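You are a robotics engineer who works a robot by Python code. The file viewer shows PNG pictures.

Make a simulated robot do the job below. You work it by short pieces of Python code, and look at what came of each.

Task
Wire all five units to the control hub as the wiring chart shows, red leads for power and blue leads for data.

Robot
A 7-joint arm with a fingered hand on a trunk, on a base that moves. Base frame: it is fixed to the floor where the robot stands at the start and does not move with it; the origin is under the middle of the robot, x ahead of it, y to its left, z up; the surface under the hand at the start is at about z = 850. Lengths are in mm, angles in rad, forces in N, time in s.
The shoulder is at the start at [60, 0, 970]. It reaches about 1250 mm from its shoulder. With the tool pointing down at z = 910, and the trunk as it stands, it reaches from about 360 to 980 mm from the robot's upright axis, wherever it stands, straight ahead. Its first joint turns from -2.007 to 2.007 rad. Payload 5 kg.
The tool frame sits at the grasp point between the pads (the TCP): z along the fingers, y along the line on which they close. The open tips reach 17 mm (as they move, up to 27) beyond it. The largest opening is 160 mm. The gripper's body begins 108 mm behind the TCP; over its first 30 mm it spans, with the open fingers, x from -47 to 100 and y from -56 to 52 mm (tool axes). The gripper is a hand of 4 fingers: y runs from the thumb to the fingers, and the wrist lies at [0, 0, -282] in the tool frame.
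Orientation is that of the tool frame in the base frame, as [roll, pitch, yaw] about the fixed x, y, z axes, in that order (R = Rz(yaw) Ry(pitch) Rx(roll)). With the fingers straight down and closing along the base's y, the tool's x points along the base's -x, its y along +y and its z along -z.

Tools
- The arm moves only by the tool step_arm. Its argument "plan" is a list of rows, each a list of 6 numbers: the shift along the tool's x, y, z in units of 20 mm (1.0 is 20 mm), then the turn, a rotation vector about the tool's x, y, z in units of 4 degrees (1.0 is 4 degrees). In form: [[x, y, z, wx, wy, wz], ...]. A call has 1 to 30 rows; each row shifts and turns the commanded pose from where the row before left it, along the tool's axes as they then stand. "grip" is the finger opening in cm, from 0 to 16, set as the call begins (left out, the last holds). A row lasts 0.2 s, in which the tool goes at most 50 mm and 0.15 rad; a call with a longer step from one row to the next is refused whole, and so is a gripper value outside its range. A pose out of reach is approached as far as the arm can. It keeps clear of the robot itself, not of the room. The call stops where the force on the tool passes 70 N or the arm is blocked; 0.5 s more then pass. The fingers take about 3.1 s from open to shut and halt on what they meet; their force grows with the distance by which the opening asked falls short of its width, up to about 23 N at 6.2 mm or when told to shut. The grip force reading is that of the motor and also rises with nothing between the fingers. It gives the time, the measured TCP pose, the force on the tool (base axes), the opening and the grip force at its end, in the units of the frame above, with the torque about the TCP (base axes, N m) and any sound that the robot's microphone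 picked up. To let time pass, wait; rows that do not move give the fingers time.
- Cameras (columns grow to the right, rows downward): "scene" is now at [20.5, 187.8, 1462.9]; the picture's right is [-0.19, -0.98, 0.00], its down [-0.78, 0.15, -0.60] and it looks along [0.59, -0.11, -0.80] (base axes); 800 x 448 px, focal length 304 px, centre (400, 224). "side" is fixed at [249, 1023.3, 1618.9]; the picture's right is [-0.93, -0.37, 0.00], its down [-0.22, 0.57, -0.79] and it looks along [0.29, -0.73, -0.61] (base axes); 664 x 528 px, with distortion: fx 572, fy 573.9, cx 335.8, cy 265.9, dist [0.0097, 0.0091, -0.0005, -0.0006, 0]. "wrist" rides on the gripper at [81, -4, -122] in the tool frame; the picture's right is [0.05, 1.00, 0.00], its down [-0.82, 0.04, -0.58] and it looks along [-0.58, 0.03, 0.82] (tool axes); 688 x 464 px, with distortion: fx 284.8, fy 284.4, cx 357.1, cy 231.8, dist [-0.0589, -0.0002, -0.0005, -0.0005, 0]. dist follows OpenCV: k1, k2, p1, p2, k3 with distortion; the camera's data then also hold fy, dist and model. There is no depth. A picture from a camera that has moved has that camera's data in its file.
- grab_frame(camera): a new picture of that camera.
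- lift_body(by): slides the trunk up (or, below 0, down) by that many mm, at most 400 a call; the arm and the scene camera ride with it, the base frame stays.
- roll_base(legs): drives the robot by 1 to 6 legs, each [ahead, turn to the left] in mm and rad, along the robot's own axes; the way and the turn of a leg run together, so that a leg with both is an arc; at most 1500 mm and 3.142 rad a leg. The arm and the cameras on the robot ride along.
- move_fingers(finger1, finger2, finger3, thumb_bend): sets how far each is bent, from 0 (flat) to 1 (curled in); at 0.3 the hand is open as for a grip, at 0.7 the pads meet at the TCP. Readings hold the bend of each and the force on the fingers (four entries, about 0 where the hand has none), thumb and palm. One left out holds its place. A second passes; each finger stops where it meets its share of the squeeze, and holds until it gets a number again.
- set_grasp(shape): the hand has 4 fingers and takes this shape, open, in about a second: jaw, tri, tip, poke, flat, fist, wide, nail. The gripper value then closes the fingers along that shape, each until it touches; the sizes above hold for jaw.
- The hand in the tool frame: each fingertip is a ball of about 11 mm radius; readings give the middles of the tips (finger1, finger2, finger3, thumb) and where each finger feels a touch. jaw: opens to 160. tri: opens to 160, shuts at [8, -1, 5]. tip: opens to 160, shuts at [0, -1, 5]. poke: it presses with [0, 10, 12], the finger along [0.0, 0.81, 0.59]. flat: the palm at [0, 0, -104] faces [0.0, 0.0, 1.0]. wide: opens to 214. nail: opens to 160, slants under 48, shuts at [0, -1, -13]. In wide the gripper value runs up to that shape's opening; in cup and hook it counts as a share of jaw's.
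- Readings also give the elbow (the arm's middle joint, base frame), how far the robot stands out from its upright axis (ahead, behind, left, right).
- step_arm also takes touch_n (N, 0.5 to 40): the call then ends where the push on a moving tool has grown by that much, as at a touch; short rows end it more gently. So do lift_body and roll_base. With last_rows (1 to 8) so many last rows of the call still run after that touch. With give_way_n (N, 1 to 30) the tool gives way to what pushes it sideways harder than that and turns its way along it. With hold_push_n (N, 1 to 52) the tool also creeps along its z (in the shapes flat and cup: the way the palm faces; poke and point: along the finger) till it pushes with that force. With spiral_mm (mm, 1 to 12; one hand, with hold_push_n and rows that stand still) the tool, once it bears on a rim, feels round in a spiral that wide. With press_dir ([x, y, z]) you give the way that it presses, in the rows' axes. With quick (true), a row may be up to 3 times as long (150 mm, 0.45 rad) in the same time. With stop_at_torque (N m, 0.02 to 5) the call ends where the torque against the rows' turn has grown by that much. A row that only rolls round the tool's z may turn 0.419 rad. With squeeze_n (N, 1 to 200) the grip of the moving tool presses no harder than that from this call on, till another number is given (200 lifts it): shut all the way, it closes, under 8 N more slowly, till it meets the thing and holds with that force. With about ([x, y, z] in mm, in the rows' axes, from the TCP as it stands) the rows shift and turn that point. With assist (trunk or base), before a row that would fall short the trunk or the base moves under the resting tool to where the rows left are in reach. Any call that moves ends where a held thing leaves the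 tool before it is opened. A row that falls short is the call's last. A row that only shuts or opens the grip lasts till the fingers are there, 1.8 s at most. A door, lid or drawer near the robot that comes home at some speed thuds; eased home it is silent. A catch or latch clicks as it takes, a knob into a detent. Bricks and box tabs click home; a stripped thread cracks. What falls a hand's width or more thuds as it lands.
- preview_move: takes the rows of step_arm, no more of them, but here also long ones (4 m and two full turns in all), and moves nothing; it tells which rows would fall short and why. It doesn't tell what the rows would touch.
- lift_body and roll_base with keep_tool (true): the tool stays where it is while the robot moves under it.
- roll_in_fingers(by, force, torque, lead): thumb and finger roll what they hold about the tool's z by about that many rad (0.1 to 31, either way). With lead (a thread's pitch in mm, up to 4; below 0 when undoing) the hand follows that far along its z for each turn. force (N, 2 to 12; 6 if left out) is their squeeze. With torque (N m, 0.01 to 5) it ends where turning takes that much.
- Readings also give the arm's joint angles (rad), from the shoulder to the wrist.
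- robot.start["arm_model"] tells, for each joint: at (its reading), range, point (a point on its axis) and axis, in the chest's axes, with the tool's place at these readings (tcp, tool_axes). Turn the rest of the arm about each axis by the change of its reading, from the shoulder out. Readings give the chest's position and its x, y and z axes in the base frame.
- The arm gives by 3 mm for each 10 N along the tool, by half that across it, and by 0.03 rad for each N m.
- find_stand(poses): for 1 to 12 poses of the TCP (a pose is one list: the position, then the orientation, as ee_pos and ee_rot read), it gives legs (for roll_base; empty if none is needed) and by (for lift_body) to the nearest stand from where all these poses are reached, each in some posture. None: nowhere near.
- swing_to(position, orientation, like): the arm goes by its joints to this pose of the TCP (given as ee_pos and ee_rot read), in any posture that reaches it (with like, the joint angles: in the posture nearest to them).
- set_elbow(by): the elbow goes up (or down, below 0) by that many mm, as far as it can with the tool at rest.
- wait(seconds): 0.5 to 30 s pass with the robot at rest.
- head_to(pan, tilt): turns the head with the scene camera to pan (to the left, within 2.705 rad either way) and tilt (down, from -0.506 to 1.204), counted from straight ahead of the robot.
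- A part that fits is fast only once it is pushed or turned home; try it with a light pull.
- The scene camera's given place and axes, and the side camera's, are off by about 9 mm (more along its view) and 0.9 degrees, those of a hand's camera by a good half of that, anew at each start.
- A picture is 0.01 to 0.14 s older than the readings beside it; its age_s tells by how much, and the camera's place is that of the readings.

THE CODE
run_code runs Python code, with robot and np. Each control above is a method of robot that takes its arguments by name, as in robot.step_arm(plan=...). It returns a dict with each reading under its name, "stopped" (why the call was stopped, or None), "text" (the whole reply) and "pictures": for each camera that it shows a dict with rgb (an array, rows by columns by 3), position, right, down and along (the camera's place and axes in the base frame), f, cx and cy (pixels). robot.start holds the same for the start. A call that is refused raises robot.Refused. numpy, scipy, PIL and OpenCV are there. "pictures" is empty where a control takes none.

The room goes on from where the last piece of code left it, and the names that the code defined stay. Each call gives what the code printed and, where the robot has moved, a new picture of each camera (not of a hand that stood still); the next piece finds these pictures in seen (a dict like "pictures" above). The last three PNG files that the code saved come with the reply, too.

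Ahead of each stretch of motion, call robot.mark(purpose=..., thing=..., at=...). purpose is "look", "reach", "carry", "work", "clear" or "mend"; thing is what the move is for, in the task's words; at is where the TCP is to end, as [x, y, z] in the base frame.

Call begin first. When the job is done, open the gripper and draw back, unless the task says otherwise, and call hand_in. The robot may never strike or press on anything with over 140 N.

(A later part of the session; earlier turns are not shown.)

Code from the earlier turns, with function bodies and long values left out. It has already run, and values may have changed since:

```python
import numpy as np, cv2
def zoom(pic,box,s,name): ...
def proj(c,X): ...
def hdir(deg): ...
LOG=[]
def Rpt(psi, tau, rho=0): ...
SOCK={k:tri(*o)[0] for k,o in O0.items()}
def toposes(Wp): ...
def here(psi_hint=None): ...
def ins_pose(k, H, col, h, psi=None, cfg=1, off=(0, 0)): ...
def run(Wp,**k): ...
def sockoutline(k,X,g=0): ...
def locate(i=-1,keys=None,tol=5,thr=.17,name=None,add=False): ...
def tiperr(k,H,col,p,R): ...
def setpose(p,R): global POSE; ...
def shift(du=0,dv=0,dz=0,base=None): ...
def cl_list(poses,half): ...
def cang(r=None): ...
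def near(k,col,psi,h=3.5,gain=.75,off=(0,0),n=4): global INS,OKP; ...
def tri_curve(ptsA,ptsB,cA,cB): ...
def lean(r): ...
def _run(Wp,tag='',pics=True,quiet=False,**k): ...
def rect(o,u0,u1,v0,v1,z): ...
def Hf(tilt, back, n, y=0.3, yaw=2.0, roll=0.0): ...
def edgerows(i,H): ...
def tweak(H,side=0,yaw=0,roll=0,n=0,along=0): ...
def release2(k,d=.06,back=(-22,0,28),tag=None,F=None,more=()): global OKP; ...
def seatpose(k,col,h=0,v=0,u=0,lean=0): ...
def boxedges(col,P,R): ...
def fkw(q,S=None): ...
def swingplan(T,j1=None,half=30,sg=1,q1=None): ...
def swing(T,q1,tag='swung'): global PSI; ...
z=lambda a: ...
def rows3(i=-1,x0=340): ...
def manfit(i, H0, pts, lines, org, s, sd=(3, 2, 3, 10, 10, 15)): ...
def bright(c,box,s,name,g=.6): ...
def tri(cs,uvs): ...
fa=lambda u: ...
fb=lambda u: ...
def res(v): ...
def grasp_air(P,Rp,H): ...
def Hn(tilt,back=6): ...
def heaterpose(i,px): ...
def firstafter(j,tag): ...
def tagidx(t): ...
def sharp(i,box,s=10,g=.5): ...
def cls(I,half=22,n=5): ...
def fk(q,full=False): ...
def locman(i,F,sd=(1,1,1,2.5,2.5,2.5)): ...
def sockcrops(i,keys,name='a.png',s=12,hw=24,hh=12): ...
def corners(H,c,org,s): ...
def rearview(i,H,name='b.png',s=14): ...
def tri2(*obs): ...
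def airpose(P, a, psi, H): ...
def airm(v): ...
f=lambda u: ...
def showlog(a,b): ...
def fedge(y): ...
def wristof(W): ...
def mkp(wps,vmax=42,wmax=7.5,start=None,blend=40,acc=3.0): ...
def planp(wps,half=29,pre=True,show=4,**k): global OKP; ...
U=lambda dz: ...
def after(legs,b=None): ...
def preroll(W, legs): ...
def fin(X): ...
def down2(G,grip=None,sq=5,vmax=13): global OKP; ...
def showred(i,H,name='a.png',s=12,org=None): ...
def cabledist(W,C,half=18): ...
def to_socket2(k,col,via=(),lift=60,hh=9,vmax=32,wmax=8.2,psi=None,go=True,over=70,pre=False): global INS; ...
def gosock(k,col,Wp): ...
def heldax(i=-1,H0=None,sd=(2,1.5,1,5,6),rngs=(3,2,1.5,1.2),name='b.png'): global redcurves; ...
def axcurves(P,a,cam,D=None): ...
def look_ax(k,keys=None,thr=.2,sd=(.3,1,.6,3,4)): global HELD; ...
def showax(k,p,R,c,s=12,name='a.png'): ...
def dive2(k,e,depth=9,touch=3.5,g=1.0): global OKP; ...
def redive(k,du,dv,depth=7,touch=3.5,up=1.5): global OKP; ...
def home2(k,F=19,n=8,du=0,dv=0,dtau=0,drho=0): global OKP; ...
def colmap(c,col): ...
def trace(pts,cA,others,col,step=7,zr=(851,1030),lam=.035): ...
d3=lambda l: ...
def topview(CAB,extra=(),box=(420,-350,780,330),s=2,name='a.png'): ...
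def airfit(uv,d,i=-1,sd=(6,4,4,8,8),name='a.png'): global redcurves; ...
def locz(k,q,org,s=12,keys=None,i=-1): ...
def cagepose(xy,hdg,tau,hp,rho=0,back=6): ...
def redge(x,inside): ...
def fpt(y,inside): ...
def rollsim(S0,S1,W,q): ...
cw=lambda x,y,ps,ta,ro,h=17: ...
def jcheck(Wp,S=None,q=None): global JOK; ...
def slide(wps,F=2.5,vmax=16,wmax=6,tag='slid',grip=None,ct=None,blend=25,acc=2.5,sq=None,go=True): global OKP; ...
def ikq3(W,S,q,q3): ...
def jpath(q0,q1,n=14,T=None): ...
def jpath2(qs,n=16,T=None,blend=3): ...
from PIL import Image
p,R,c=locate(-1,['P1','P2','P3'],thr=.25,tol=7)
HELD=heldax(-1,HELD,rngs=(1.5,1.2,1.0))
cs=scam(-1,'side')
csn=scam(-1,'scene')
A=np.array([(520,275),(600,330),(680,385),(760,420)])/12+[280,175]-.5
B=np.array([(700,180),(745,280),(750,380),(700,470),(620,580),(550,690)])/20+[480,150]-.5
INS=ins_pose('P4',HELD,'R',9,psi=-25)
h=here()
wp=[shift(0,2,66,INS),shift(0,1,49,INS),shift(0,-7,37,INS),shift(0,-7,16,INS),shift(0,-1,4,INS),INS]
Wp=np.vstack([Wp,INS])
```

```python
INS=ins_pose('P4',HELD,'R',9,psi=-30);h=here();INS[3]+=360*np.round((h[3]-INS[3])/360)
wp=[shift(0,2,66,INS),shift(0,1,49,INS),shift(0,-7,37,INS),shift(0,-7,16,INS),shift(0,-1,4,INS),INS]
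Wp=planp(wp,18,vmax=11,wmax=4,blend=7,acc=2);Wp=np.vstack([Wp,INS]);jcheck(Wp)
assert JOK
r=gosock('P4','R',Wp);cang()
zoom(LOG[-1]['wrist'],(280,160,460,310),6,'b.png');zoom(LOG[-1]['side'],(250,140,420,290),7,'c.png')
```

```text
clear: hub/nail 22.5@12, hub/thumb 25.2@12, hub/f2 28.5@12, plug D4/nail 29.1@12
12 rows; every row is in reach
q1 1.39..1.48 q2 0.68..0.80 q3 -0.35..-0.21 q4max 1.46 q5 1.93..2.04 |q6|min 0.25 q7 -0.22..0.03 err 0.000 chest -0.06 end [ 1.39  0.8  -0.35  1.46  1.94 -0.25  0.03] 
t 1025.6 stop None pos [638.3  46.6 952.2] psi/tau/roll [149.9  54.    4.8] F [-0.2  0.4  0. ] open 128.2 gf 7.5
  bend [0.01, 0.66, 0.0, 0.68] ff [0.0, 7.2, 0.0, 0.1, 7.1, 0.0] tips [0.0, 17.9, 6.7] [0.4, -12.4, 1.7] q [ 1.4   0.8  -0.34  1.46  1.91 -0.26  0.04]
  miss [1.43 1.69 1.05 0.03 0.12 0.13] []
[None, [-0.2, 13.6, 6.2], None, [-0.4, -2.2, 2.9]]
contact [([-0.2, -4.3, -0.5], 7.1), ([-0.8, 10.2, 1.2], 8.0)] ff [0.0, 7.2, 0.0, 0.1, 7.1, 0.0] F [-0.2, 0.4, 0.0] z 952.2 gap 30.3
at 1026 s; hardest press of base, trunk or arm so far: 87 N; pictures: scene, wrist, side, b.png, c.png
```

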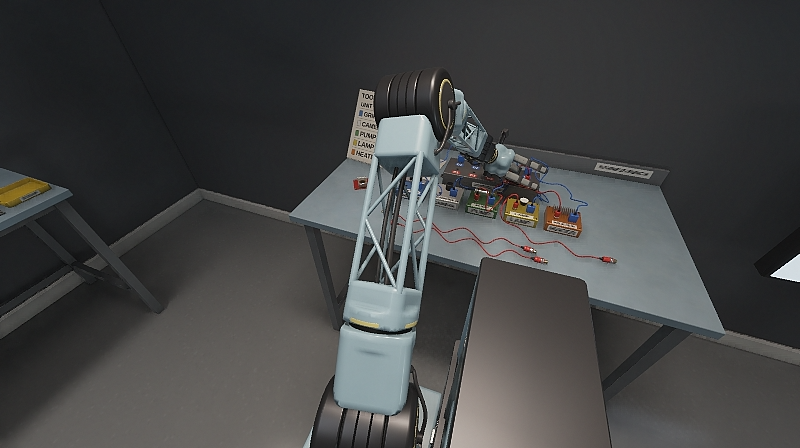

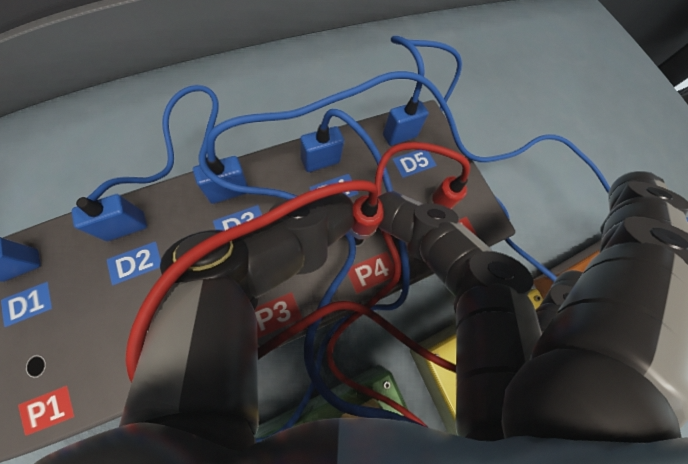

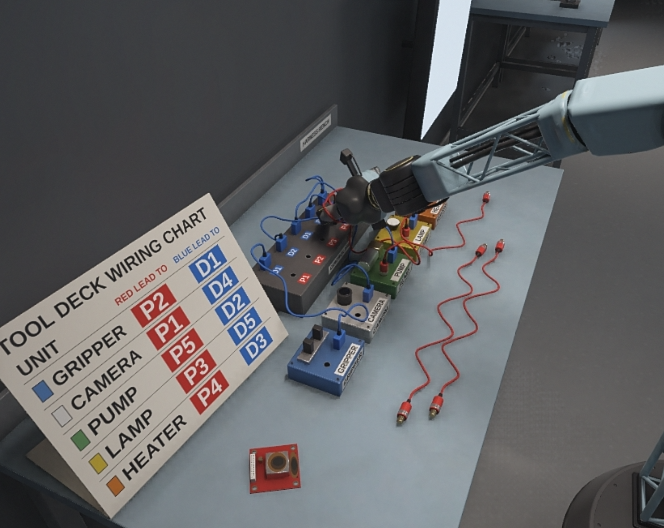

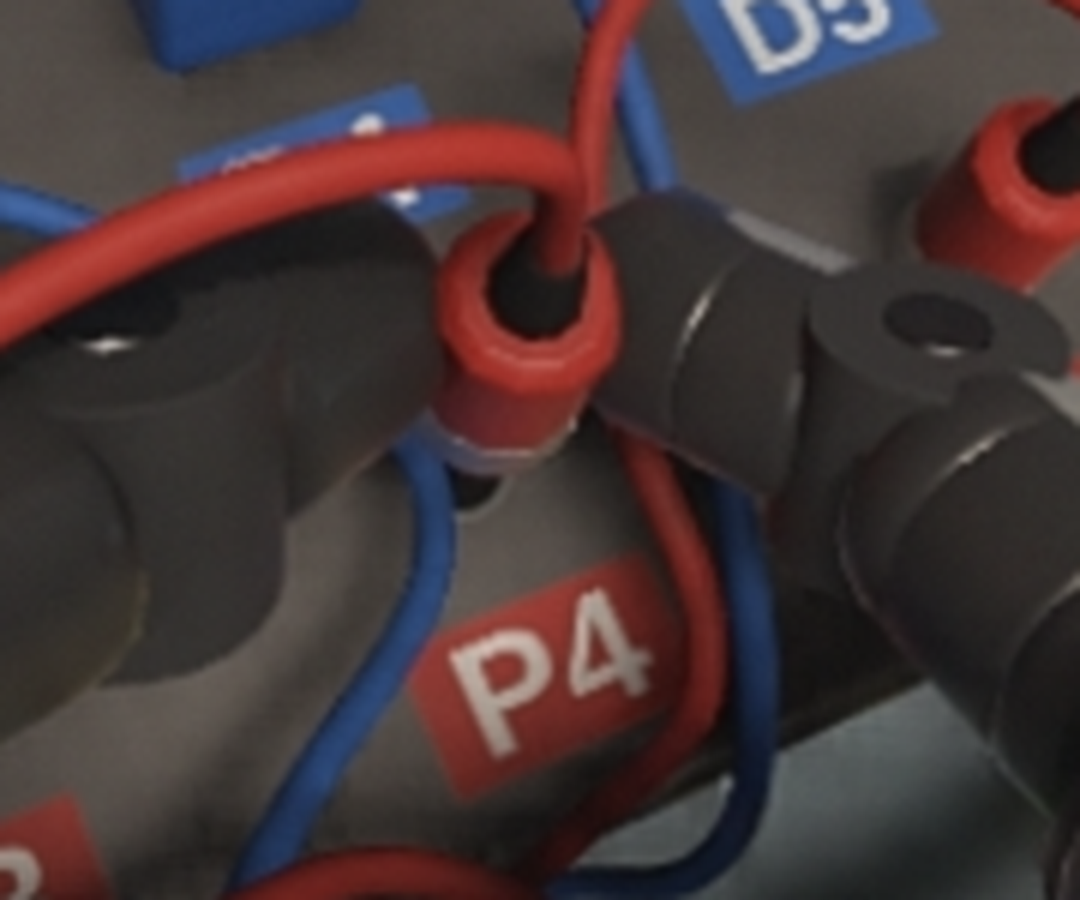

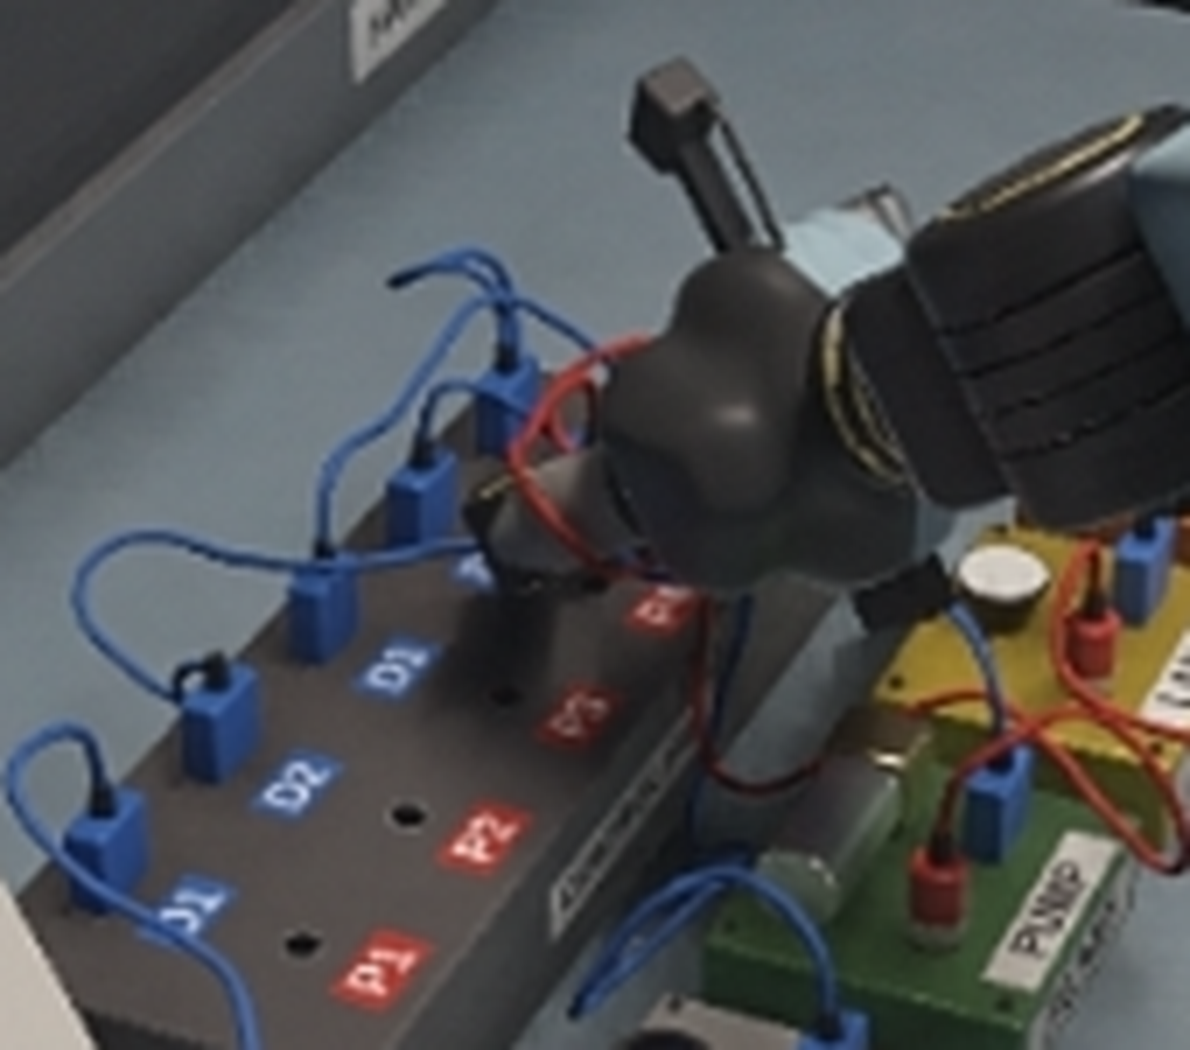

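```python
e=look_ax('P4',keys=['P1','P2','P3'],thr=.25)
```

```text
locate [ 0.8   0.33  0.81  0.05  1.51 -0.7 ] {'P1': (np.float64(0.06), [0.0, 0.0])}
red fit [ 0.01  0.09 -0.5  -0.32  0.32] n 72 err 0.13
held [-5.96  4.82  6.66] tilt 35.8 yaw -4.4 tips [array([ -5.8, -12.7,   3.5]), array([-6.7, 17.8, -0.3])]
tip rel. socket (u,v,h) [0.2  0.78 9.37] lean u,v [-0.42 -0.39] yaw -26.7
origin [342 190]
at 1026 s; hardest press of base, trunk or arm so far: 87 N; pictures: a.png
```

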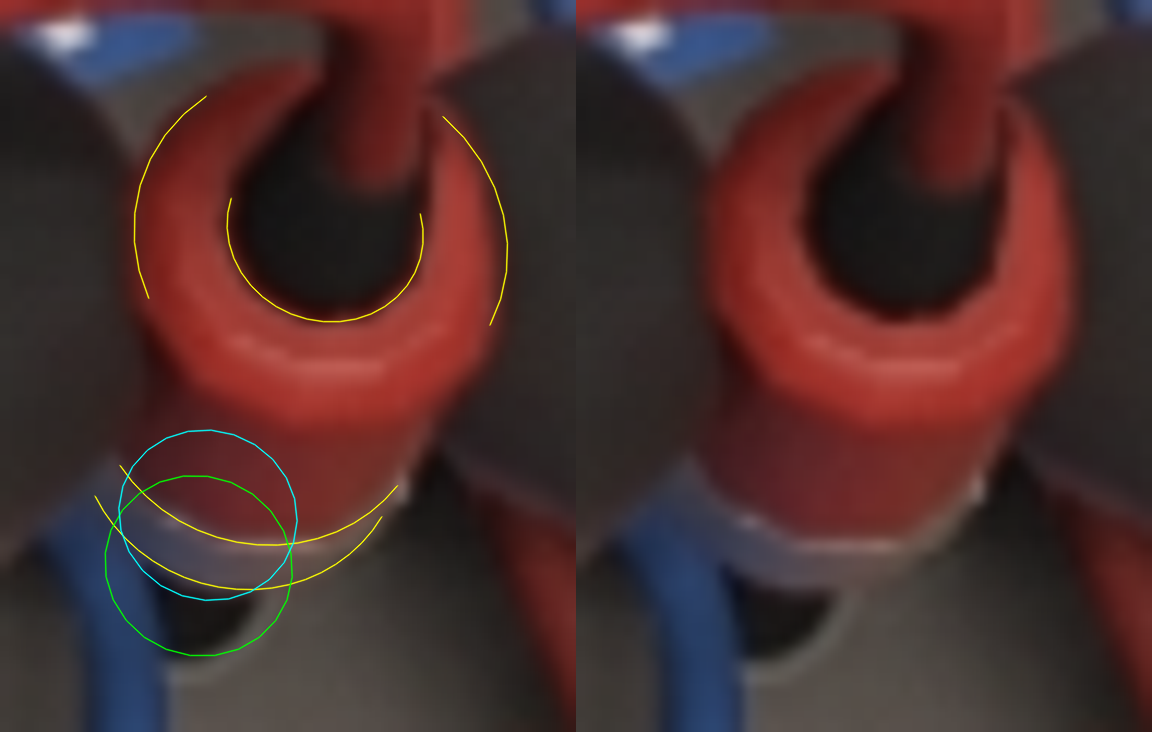

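```python
org=np.array([342,190]);p0,R0,c0=locate(-1,['P1'],thr=.25)
im=LOG[-1]['wrist']['rgb'];crop=np.array(Image.fromarray(im).crop((346,228,372,252)).resize((26*36,24*36),Image.BICUBIC)).astype(float)
crop=np.clip(crop*2.0,0,255).astype(np.uint8).copy()
for dv,col in((0,(0,255,0)),(1.5,(255,255,0))):
    so=proj(c0,sockoutline('P4',SOCK['P4']+dv*hdir(60)));cv2.polylines(crop,[((so-[346,228]+.5)*36*16).astype(np.int32)],True,col,1,cv2.LINE_AA,4)
Image.fromarray(crop).save('a.png')
crop=np.array(Image.fromarray(im).crop((22,352,50,380)).resize((28*30,28*30),Image.BICUBIC)).astype(float);crop=np.clip(crop*2.0,0,255).astype(np.uint8).copy()
so=proj(c0,sockoutline('P1',SOCK['P1']));cv2.polylines(crop,[((so-[22,352]+.5)*30*16).astype(np.int32)],True,(0,255,0),1,cv2.LINE_AA,4)
Image.fromarray(crop).save('b.png')
```

```text
locate [ 0.8   0.33  0.81  0.05  1.51 -0.7 ] {'P1': (np.float64(0.06), [0.0, 0.0])}
at 1026 s; hardest press of base, trunk or arm so far: 87 N; pictures: a.png, b.png
```

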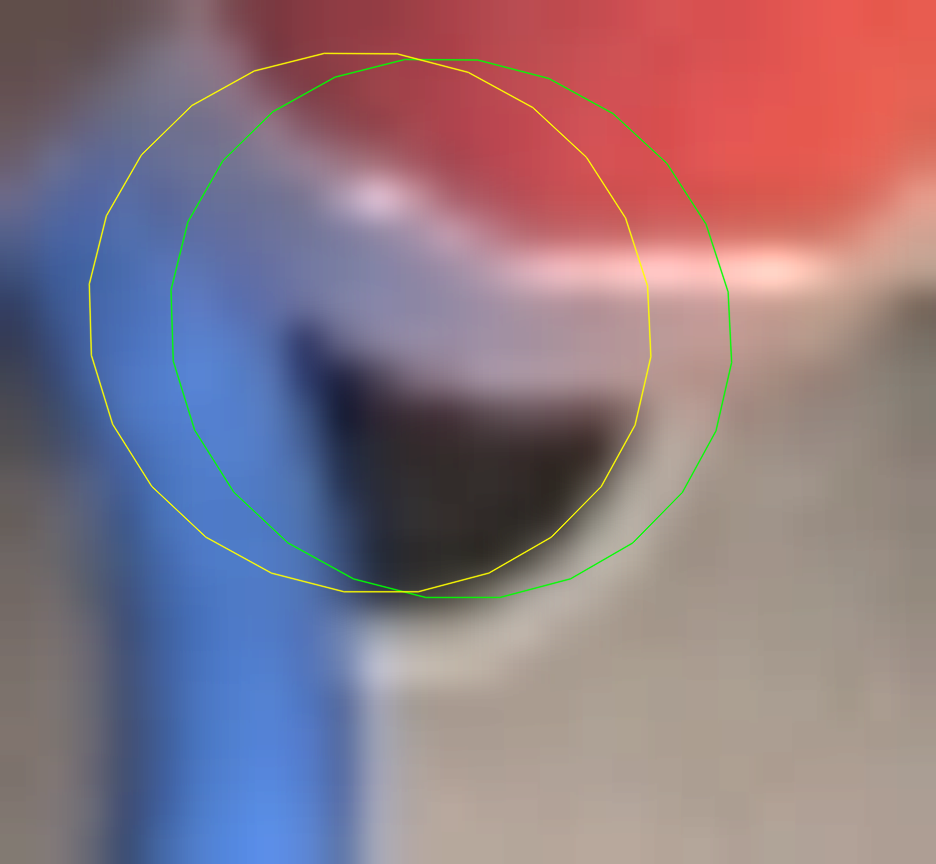

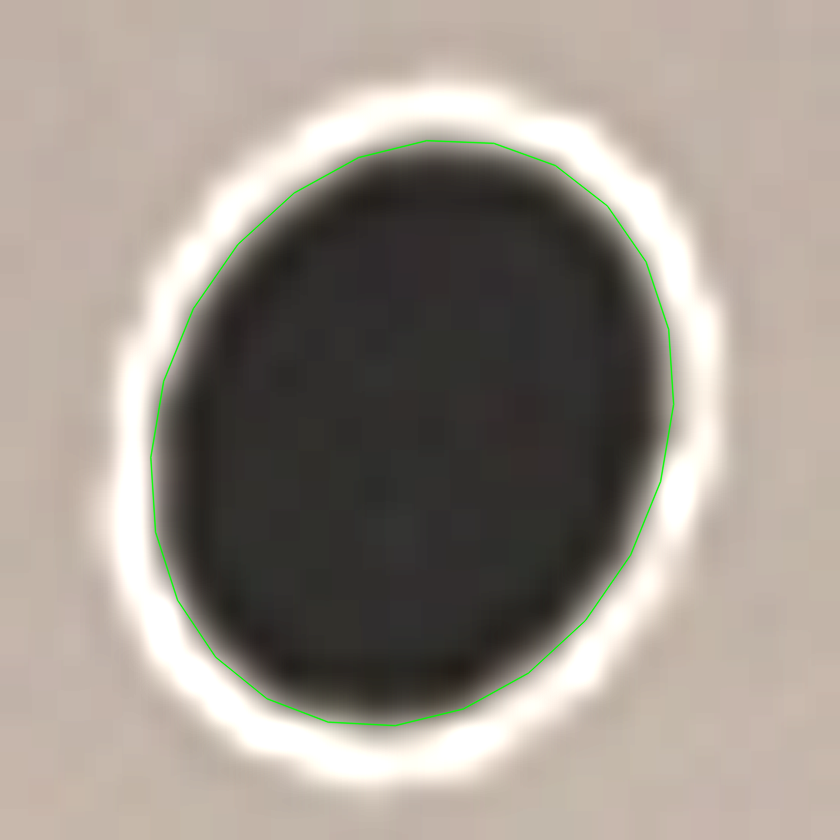

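```python
p,R,c=locz('P4',(372,343),np.array([346,228]),s=36,keys=['P1']);e=tiperr('P4',HELD,'R',p,R)
r=near('P4','R',-30,h=3.2);cang()
e=look_ax('P4',keys=['P1','P2','P3'],thr=.25)
def holezoom(k,c,name='b.png',g=2.0,s=36):
    q=proj(c,SOCK[k]);o=(q-[13,13]).astype(int);crop=np.array(Image.fromarray(LOG[-1]['wrist']['rgb']).crop((*o,*(o+26))).resize((26*s,26*s),Image.BICUBIC)).astype(float)
    crop=np.clip(crop*g,0,255).astype(np.uint8).copy();so=proj(c,sockoutline(k,SOCK[k]));cv2.polylines(crop,[((so-o+.5)*s*16).astype(np.int32)],True,(0,255,0),1,cv2.LINE_AA,4)
    Image.fromarray(crop).save(name);print('org',o,'centre',(q-o+.5)*s);return o
p0,R0,c0=locate(-1,['P1'],thr=.25);o=holezoom('P4',c0)
```

```text
['P1', 'P4']
locman [ 2.03 -0.06 -0.28 -0.11  2.17  0.22] [-0.  -0.   0.1  0. ]
tip rel. socket (u,v,h) [-0.31 -0.31 10.68] lean u,v [-0.43 -0.41] yaw -26.7
correction [ 0.1 -0.  -7.   0.   0.2 -0.6] [(np.float64(3.9), 'hub', 'nail'), (np.float64(21.3), 'head', 'f3'), (np.float64(27.9), 'plug D4', 'nail')]
t 1027.8 stop None pos [638.4  47.  945.5] psi/tau/roll [149.8  53.9   4.1] F [ 0.6 -0.1  0.2] open 128.2 gf 7.0
  bend [0.01, 0.66, 0.0, 0.68] ff [0.1, 7.1, 0.0, 0.0, 7.2, 0.1] tips [0.0, 17.9, 6.7] [0.4, -12.4, 1.7] q [ 1.39  0.81 -0.36  1.47  1.9  -0.23  0.09]
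  miss [-0.4   1.54 -0.74 -0.02 -0.34 -0.28] []
contact [([0.2, -3.9, -0.6], 9.2), ([-0.7, 9.9, 0.9], 6.6)] ff [0.1, 7.1, 0.0, 0.0, 7.2, 0.1] F [0.6, -0.1, 0.2] z 945.5 gap 30.3
locate [ 0.29 -0.16  0.48  0.35  0.77  0.05] {'P1': (np.float64(0.07), [0.0, -0.0])}
red fit [-0.01  0.01 -0.09  0.12 -0.56] n 76 err 0.15
held [-6.    4.8   6.64] tilt 36.3 yaw -4.5 tips [array([ -5.8, -12.7,   3.6]), array([-6.7, 17.8, -0.2])]
tip rel. socket (u,v,h) [-0.25  1.13  2.06] lean u,v [0.38 0.21] yaw -26.7
origin [342 190]
locate [ 0.29 -0.16  0.48  0.35  0.77  0.05] {'P1': (np.float64(0.07), [0.0, -0.0])}
org [346 219] centre [512.79 487.83]
at 1028 s; hardest press of base, trunk or arm so far: 87 N; pictures: scene, wrist, side, a.png, b.png
```

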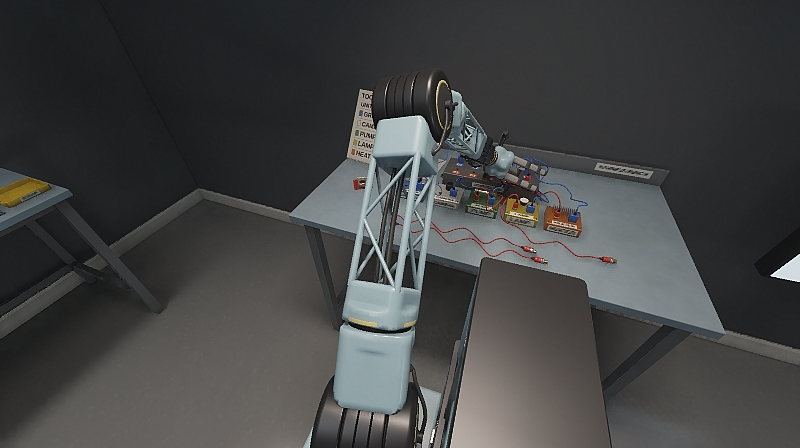

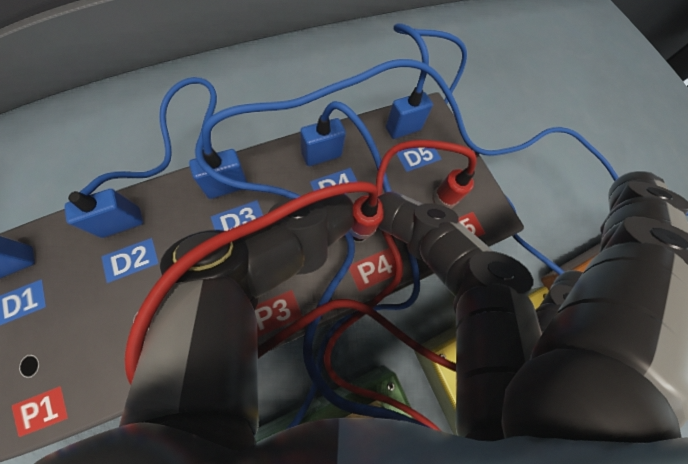

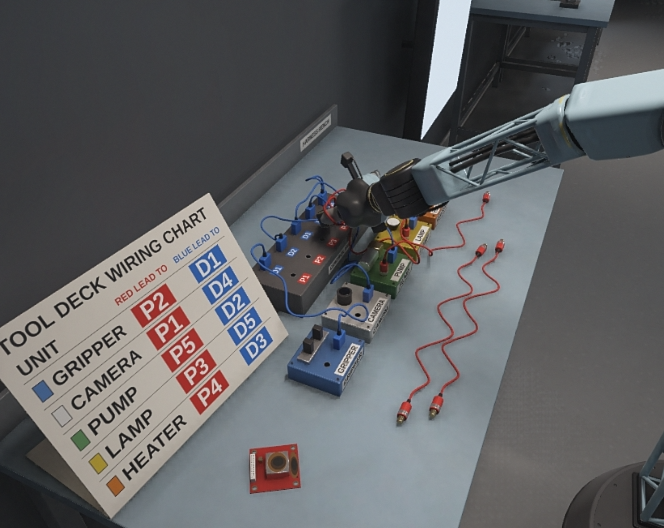

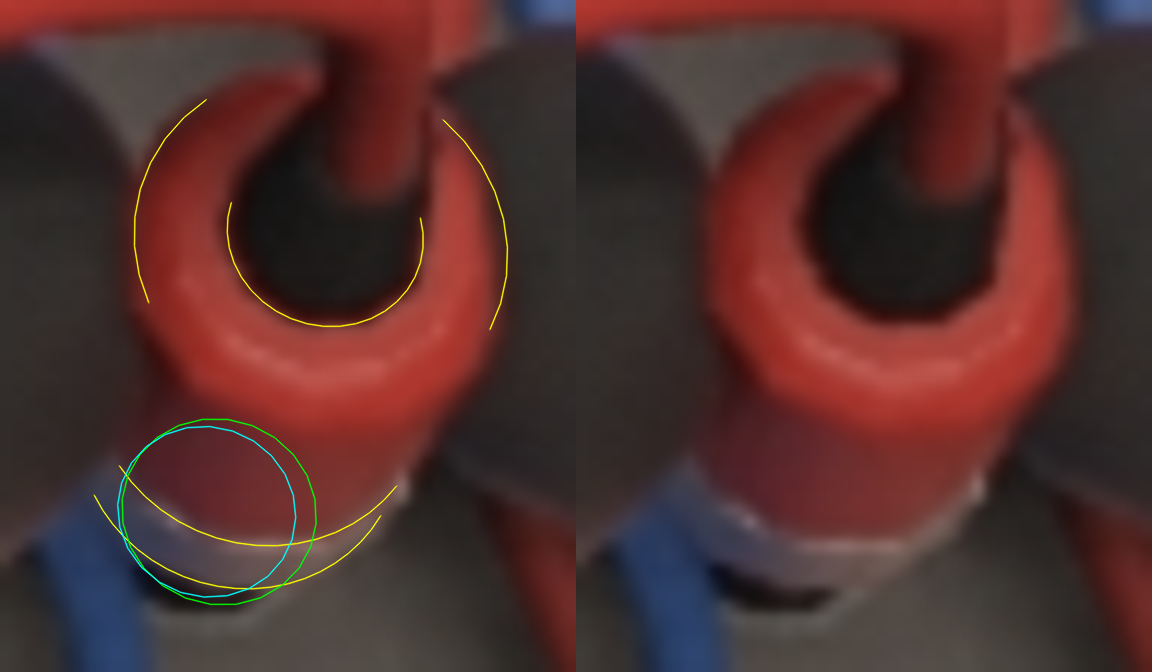

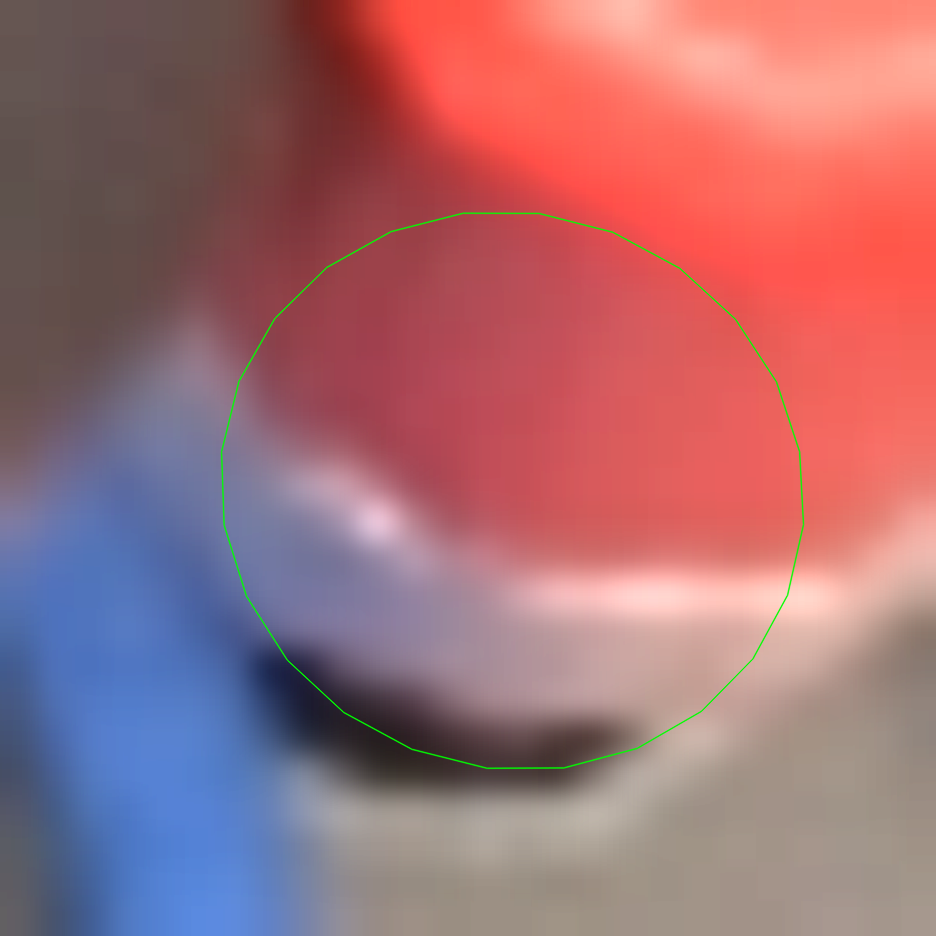

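```python
p,R,c=locz('P4',(465,513),o,s=36,keys=['P1']);e=tiperr('P4',HELD,'R',p,R)
e=dive2('P4',e,depth=9,touch=3.0)
```

```text
['P1', 'P4']
locman [ 1.04 -0.55 -0.19  0.62  0.98 -0.35] [-0.   0.   0.1 -0. ]
tip rel. socket (u,v,h) [-0.37  0.42  2.92] lean u,v [0.38 0.19] yaw -26.7
t 1033.3 stop stopped in row 10: the force on the tool changed by as much as was asked; the commanded pose now lies on the row's line, as far along as the tool got pos [637.9  47.7 940.2] psi/tau/roll [149.9  53.9   4.1] F [ 0.  -0.2  0.8] open 127.5 gf 6.7
  bend [0.01, 0.66, 0.0, 0.68] ff [0.1, 7.2, 0.0, 0.0, 6.9, 0.0] tips [0.0, 17.9, 6.7] [0.1, -13.0, 0.9] q [ 1.36  0.82 -0.4   1.47  1.93 -0.21  0.08]
  miss [ 1.08  2.7   5.38 -0.04  0.08 -0.09] []
contact [([-0.2, -4.1, -0.4], 6.2), ([-0.3, 11.2, 1.9], 9.7)] ff [0.1, 7.2, 0.0, 0.0, 6.9, 0.0] F [0.0, -0.2, 0.8] z 940.2 gap 30.9
moved [-0.5  0.7 -5.3] -> h -2.4
locate [ 0.57  0.49  0.48 -0.17  0.96 -0.75] {'P1': (np.float64(0.07), [0.0, 0.0])}
tip rel. socket (u,v,h) [ 0.33  2.19 -3.94] lean u,v [0.46 0.18] yaw -26.7
origin [342 190]
at 1033 s; hardest press of base, trunk or arm so far: 87 N; pictures: scene, wrist, side, a.png
```

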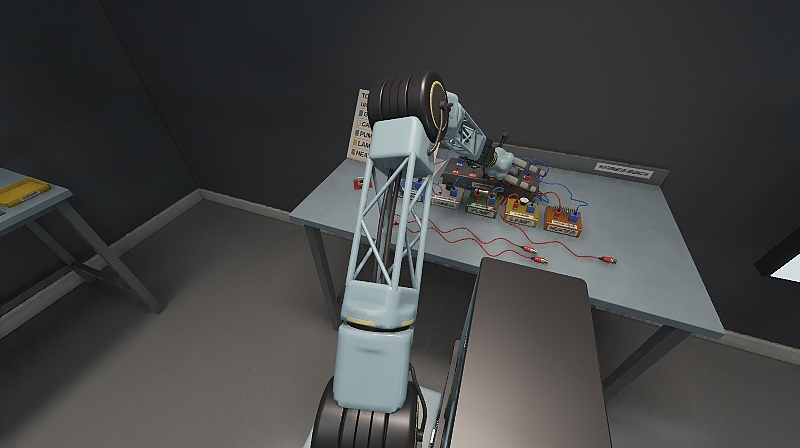

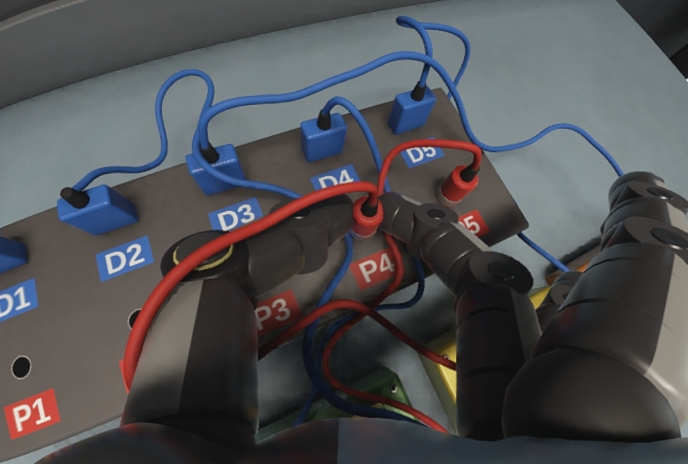

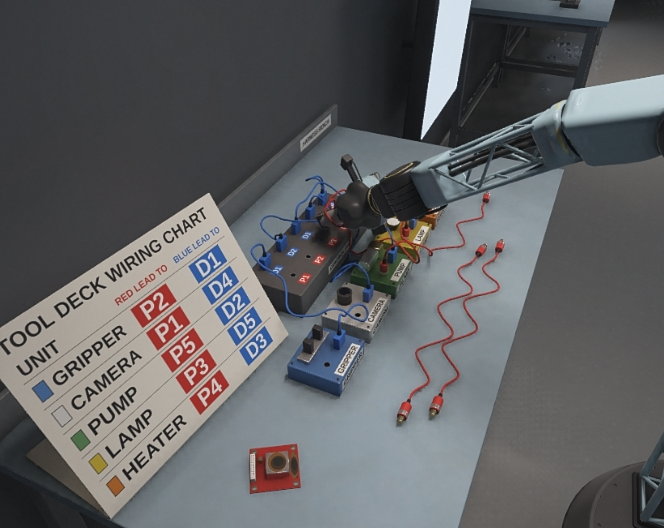

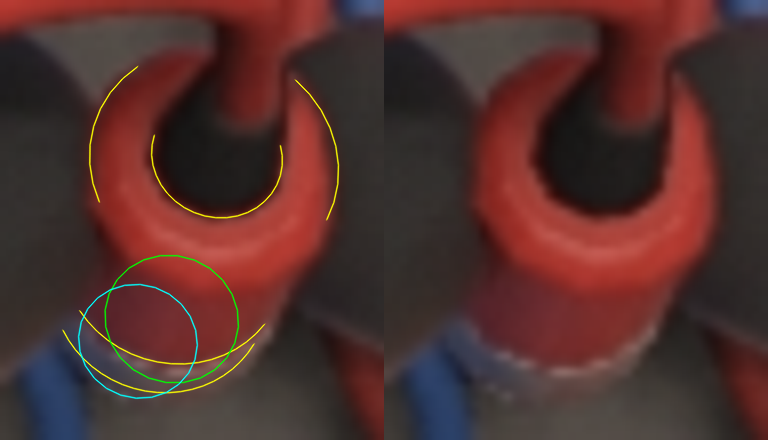

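```python
e=home2('P4',F=12,n=8);H4=heldax(-1,HELD,rngs=(2,1.5,1.2));p,R,c=locate(-1,['P1','P2'],thr=.25);tiperr('P4',H4,'R',p,R)
```

```text
None [0.1, -0.7, 5.5] sank 8.5 []
contact [([-0.5, -5.2, -1.7], 18.8), ([-0.2, 10.4, 1.5], 8.3)] ff [0.0, 7.3, 0.0, 0.1, 7.7, 0.0] F [0.1, -0.7, 5.5] z 931.7 gap 31.7
locate [0. 0. 0. 0. 0. 0.] {}
tip rel. socket (u,v,h) [  1.01   2.97 -10.45] lean u,v [0.52 0.17] yaw -26.7
red fit [ 0.3   0.65  0.06  0.11 -0.88] n 46 err 0.34
held [-6.17  4.11  6.92] tilt 37.2 yaw -4.6 tips [array([ -5.9, -14.2,   4. ]), array([-7.2, 17.7, -1. ])]
origin [340 190]
locate [0. 0. 0. 0. 0. 0.] {}
tip rel. socket (u,v,h) [  1.77   3.39 -10.79] lean u,v [ 1.36 -0.12] yaw -26.7
at 1035 s; hardest press of base, trunk or arm so far: 87 N; pictures: scene, wrist, side, a.png, b.png
```

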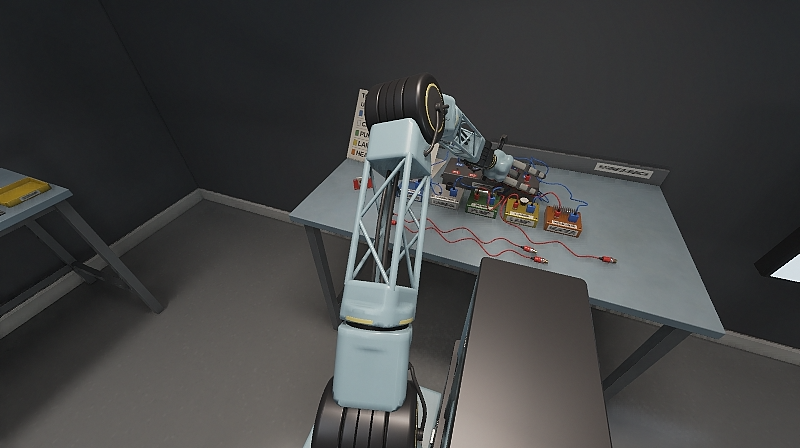

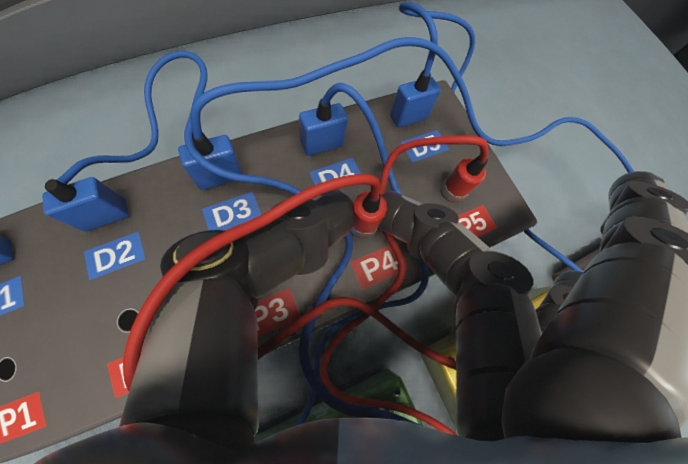

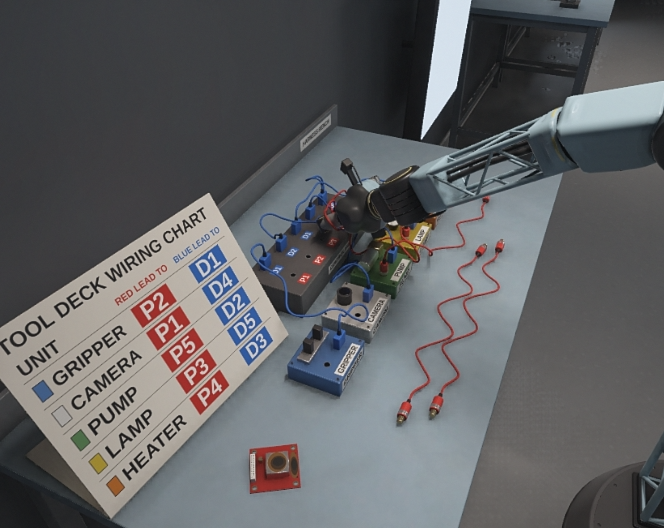

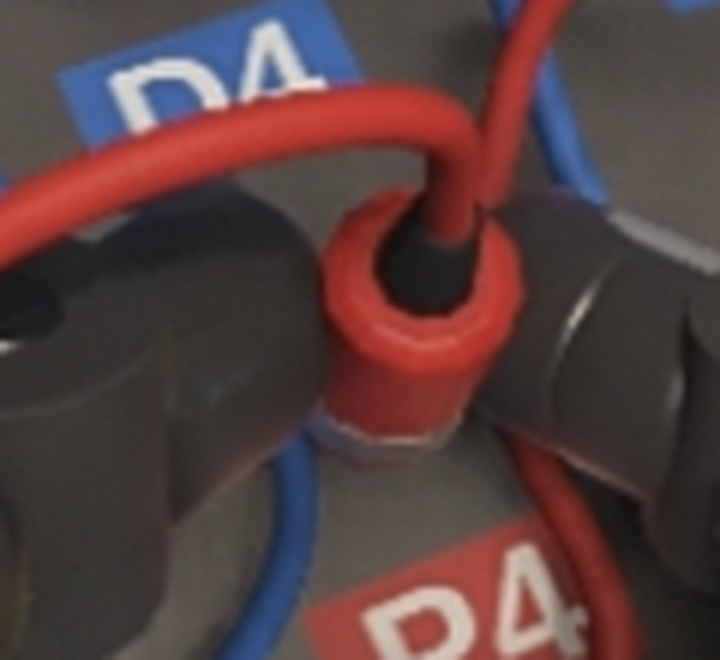

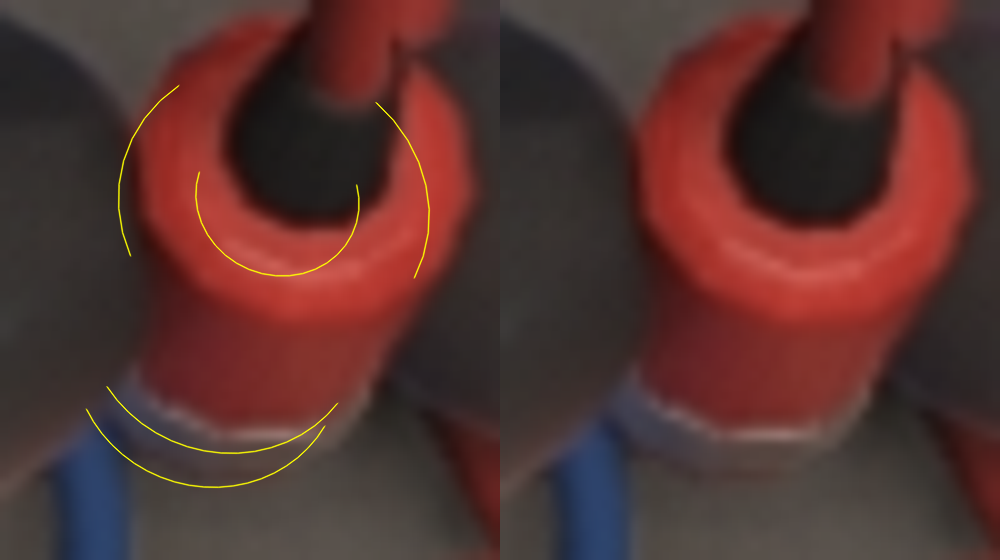

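```python
for al in(-3,-6):
    H5=heldax(-1,tweak(HELD,along=al,n=-.5),sd=(3,1.5,1.5,4,5),rngs=(3,2,1.5,1.2),name='a.png' if al==-3 else 'b.png');tiperr('P4',H5,'R',p,R)
```

```text
red fit [-2.35 -0.12  0.08 -0.58  1.74] n 71 err 0.20
held [-1.86  5.37  3.01] tilt 34.6 yaw -3.9 tips [array([ -0.1, -13.4,   4.5]), array([-1.5, 18.5, -0.6])]
origin [342 185]
tip rel. socket (u,v,h) [-0.27  3.16 -4.93] lean u,v [-1.3   0.44] yaw -26.9
red fit [-1.17  0.11 -0.56 -0.58  1.19] n 73 err 0.27
held [-0.74  5.25  1.49] tilt 35.1 yaw -3.9 tips [array([  1.8, -13.6,   5.1]), array([ 0.2, 18.3,  0. ])]
origin [342 185]
tip rel. socket (u,v,h) [-0.48  3.53 -3.15] lean u,v [-0.81  0.19] yaw -26.8
at 1035 s; hardest press of base, trunk or arm so far: 87 N; pictures: a.png, b.png
```

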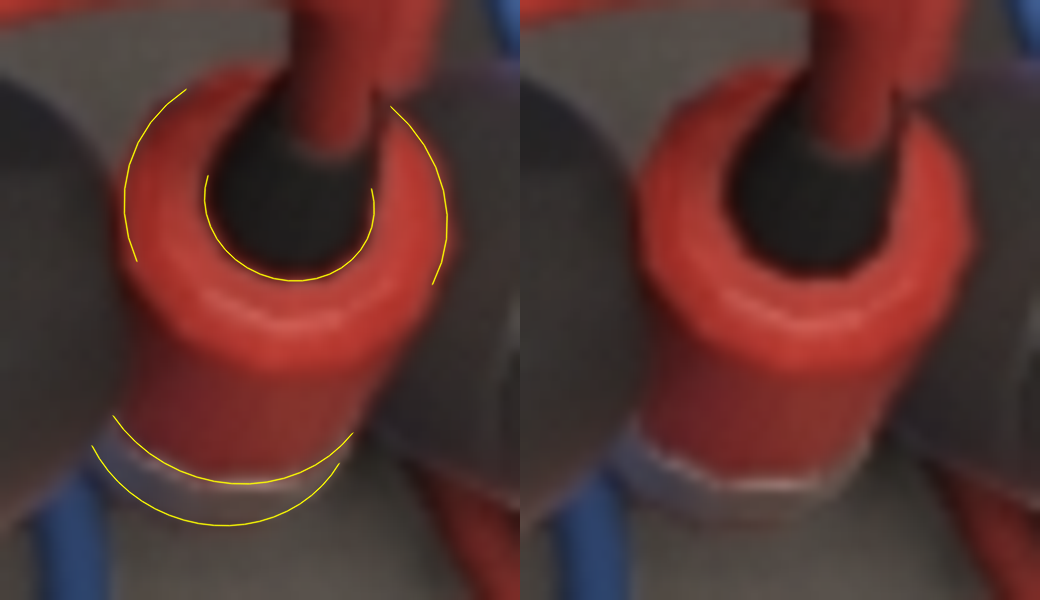

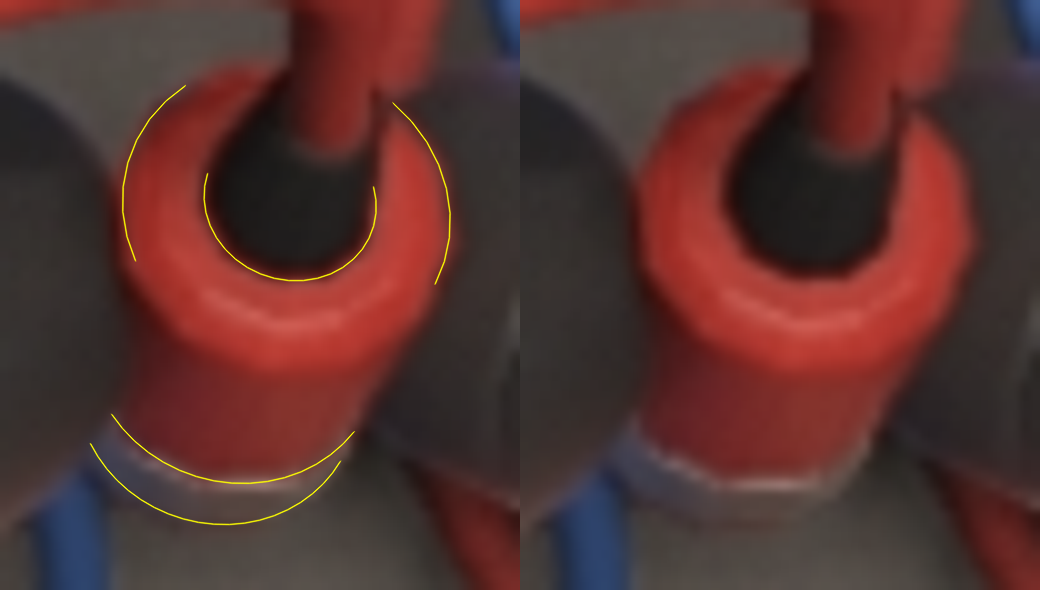

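```python
Pold=np.array([-1.3,5.3,2.3]);Pn_=np.array([-5.5,-.5,8.6]);b=here();Rt=Rpt(*b[3:]);T=b+np.r_[Rt@(Pold-Pn_),0,0,0];print(T-b)
robot.mark(purpose='mend',thing='red lead in socket P4',at=T[:3].round().tolist());OKP=True
up=b+U(.8)
r=run(np.array([b,up,up,up+.3*(T-up),up+.75*(T-up),T,T]),grip=2.6,tag='regrip P4');cang()
H6=heldax(-1,(Pn_,H5[1]),sd=(3,2,2,5,6),rngs=(3,2,1.5,1.2));p,R,c=locate(-1,['P1','P2'],thr=.25);tiperr('P4',H6,'R',p,R)
zoom(LOG[-1]['wrist'],(290,160,440,290),7,'a.png')
```

```text
[-4.93 -3.24  7.49  0.    0.    0.  ]
t 1037.1 stop None pos [632.9  43.5 937.4] psi/tau/roll [149.9  53.9   4. ] F [ 0.7 -0.1  0.3] open 26.3 gf 0.1
  bend [0.01, 0.64, 0.01, 0.64] ff [0.1, 0.0, 0.0, 0.0, 0.0, 0.0] tips [-0.1, 24.1, 6.2] [0.5, -26.7, 3.7] q [ 1.34  0.82 -0.44  1.49  1.9  -0.19  0.12]
  miss [-1.21 -0.6  -2.7   0.08 -0.09 -0.1 ] []
contact [None, None] ff [0.1, 0.0, 0.0, 0.0, 0.0, 0.0] F [0.7, -0.1, 0.3] z 937.4 gap 50.8
red fit [-1.95  1.25  0.67 -1.32 -0.3 ] n 69 err 0.13
held [-3.43 -1.48  8.  ] tilt 35.4 yaw -2.6 tips [array([ -4.9, -25.4,   0.5]), array([-4.6, 25.5, -1.2])]
origin [331 183]
locate [0. 0. 0. 0. 0. 0.] {}
tip rel. socket (u,v,h) [-0.4   2.81 -4.82] lean u,v [-1.17 -1.  ] yaw -26.7
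at 1037 s; hardest press of base, trunk or arm so far: 87 N; pictures: scene, wrist, side, b.png, a.png
```

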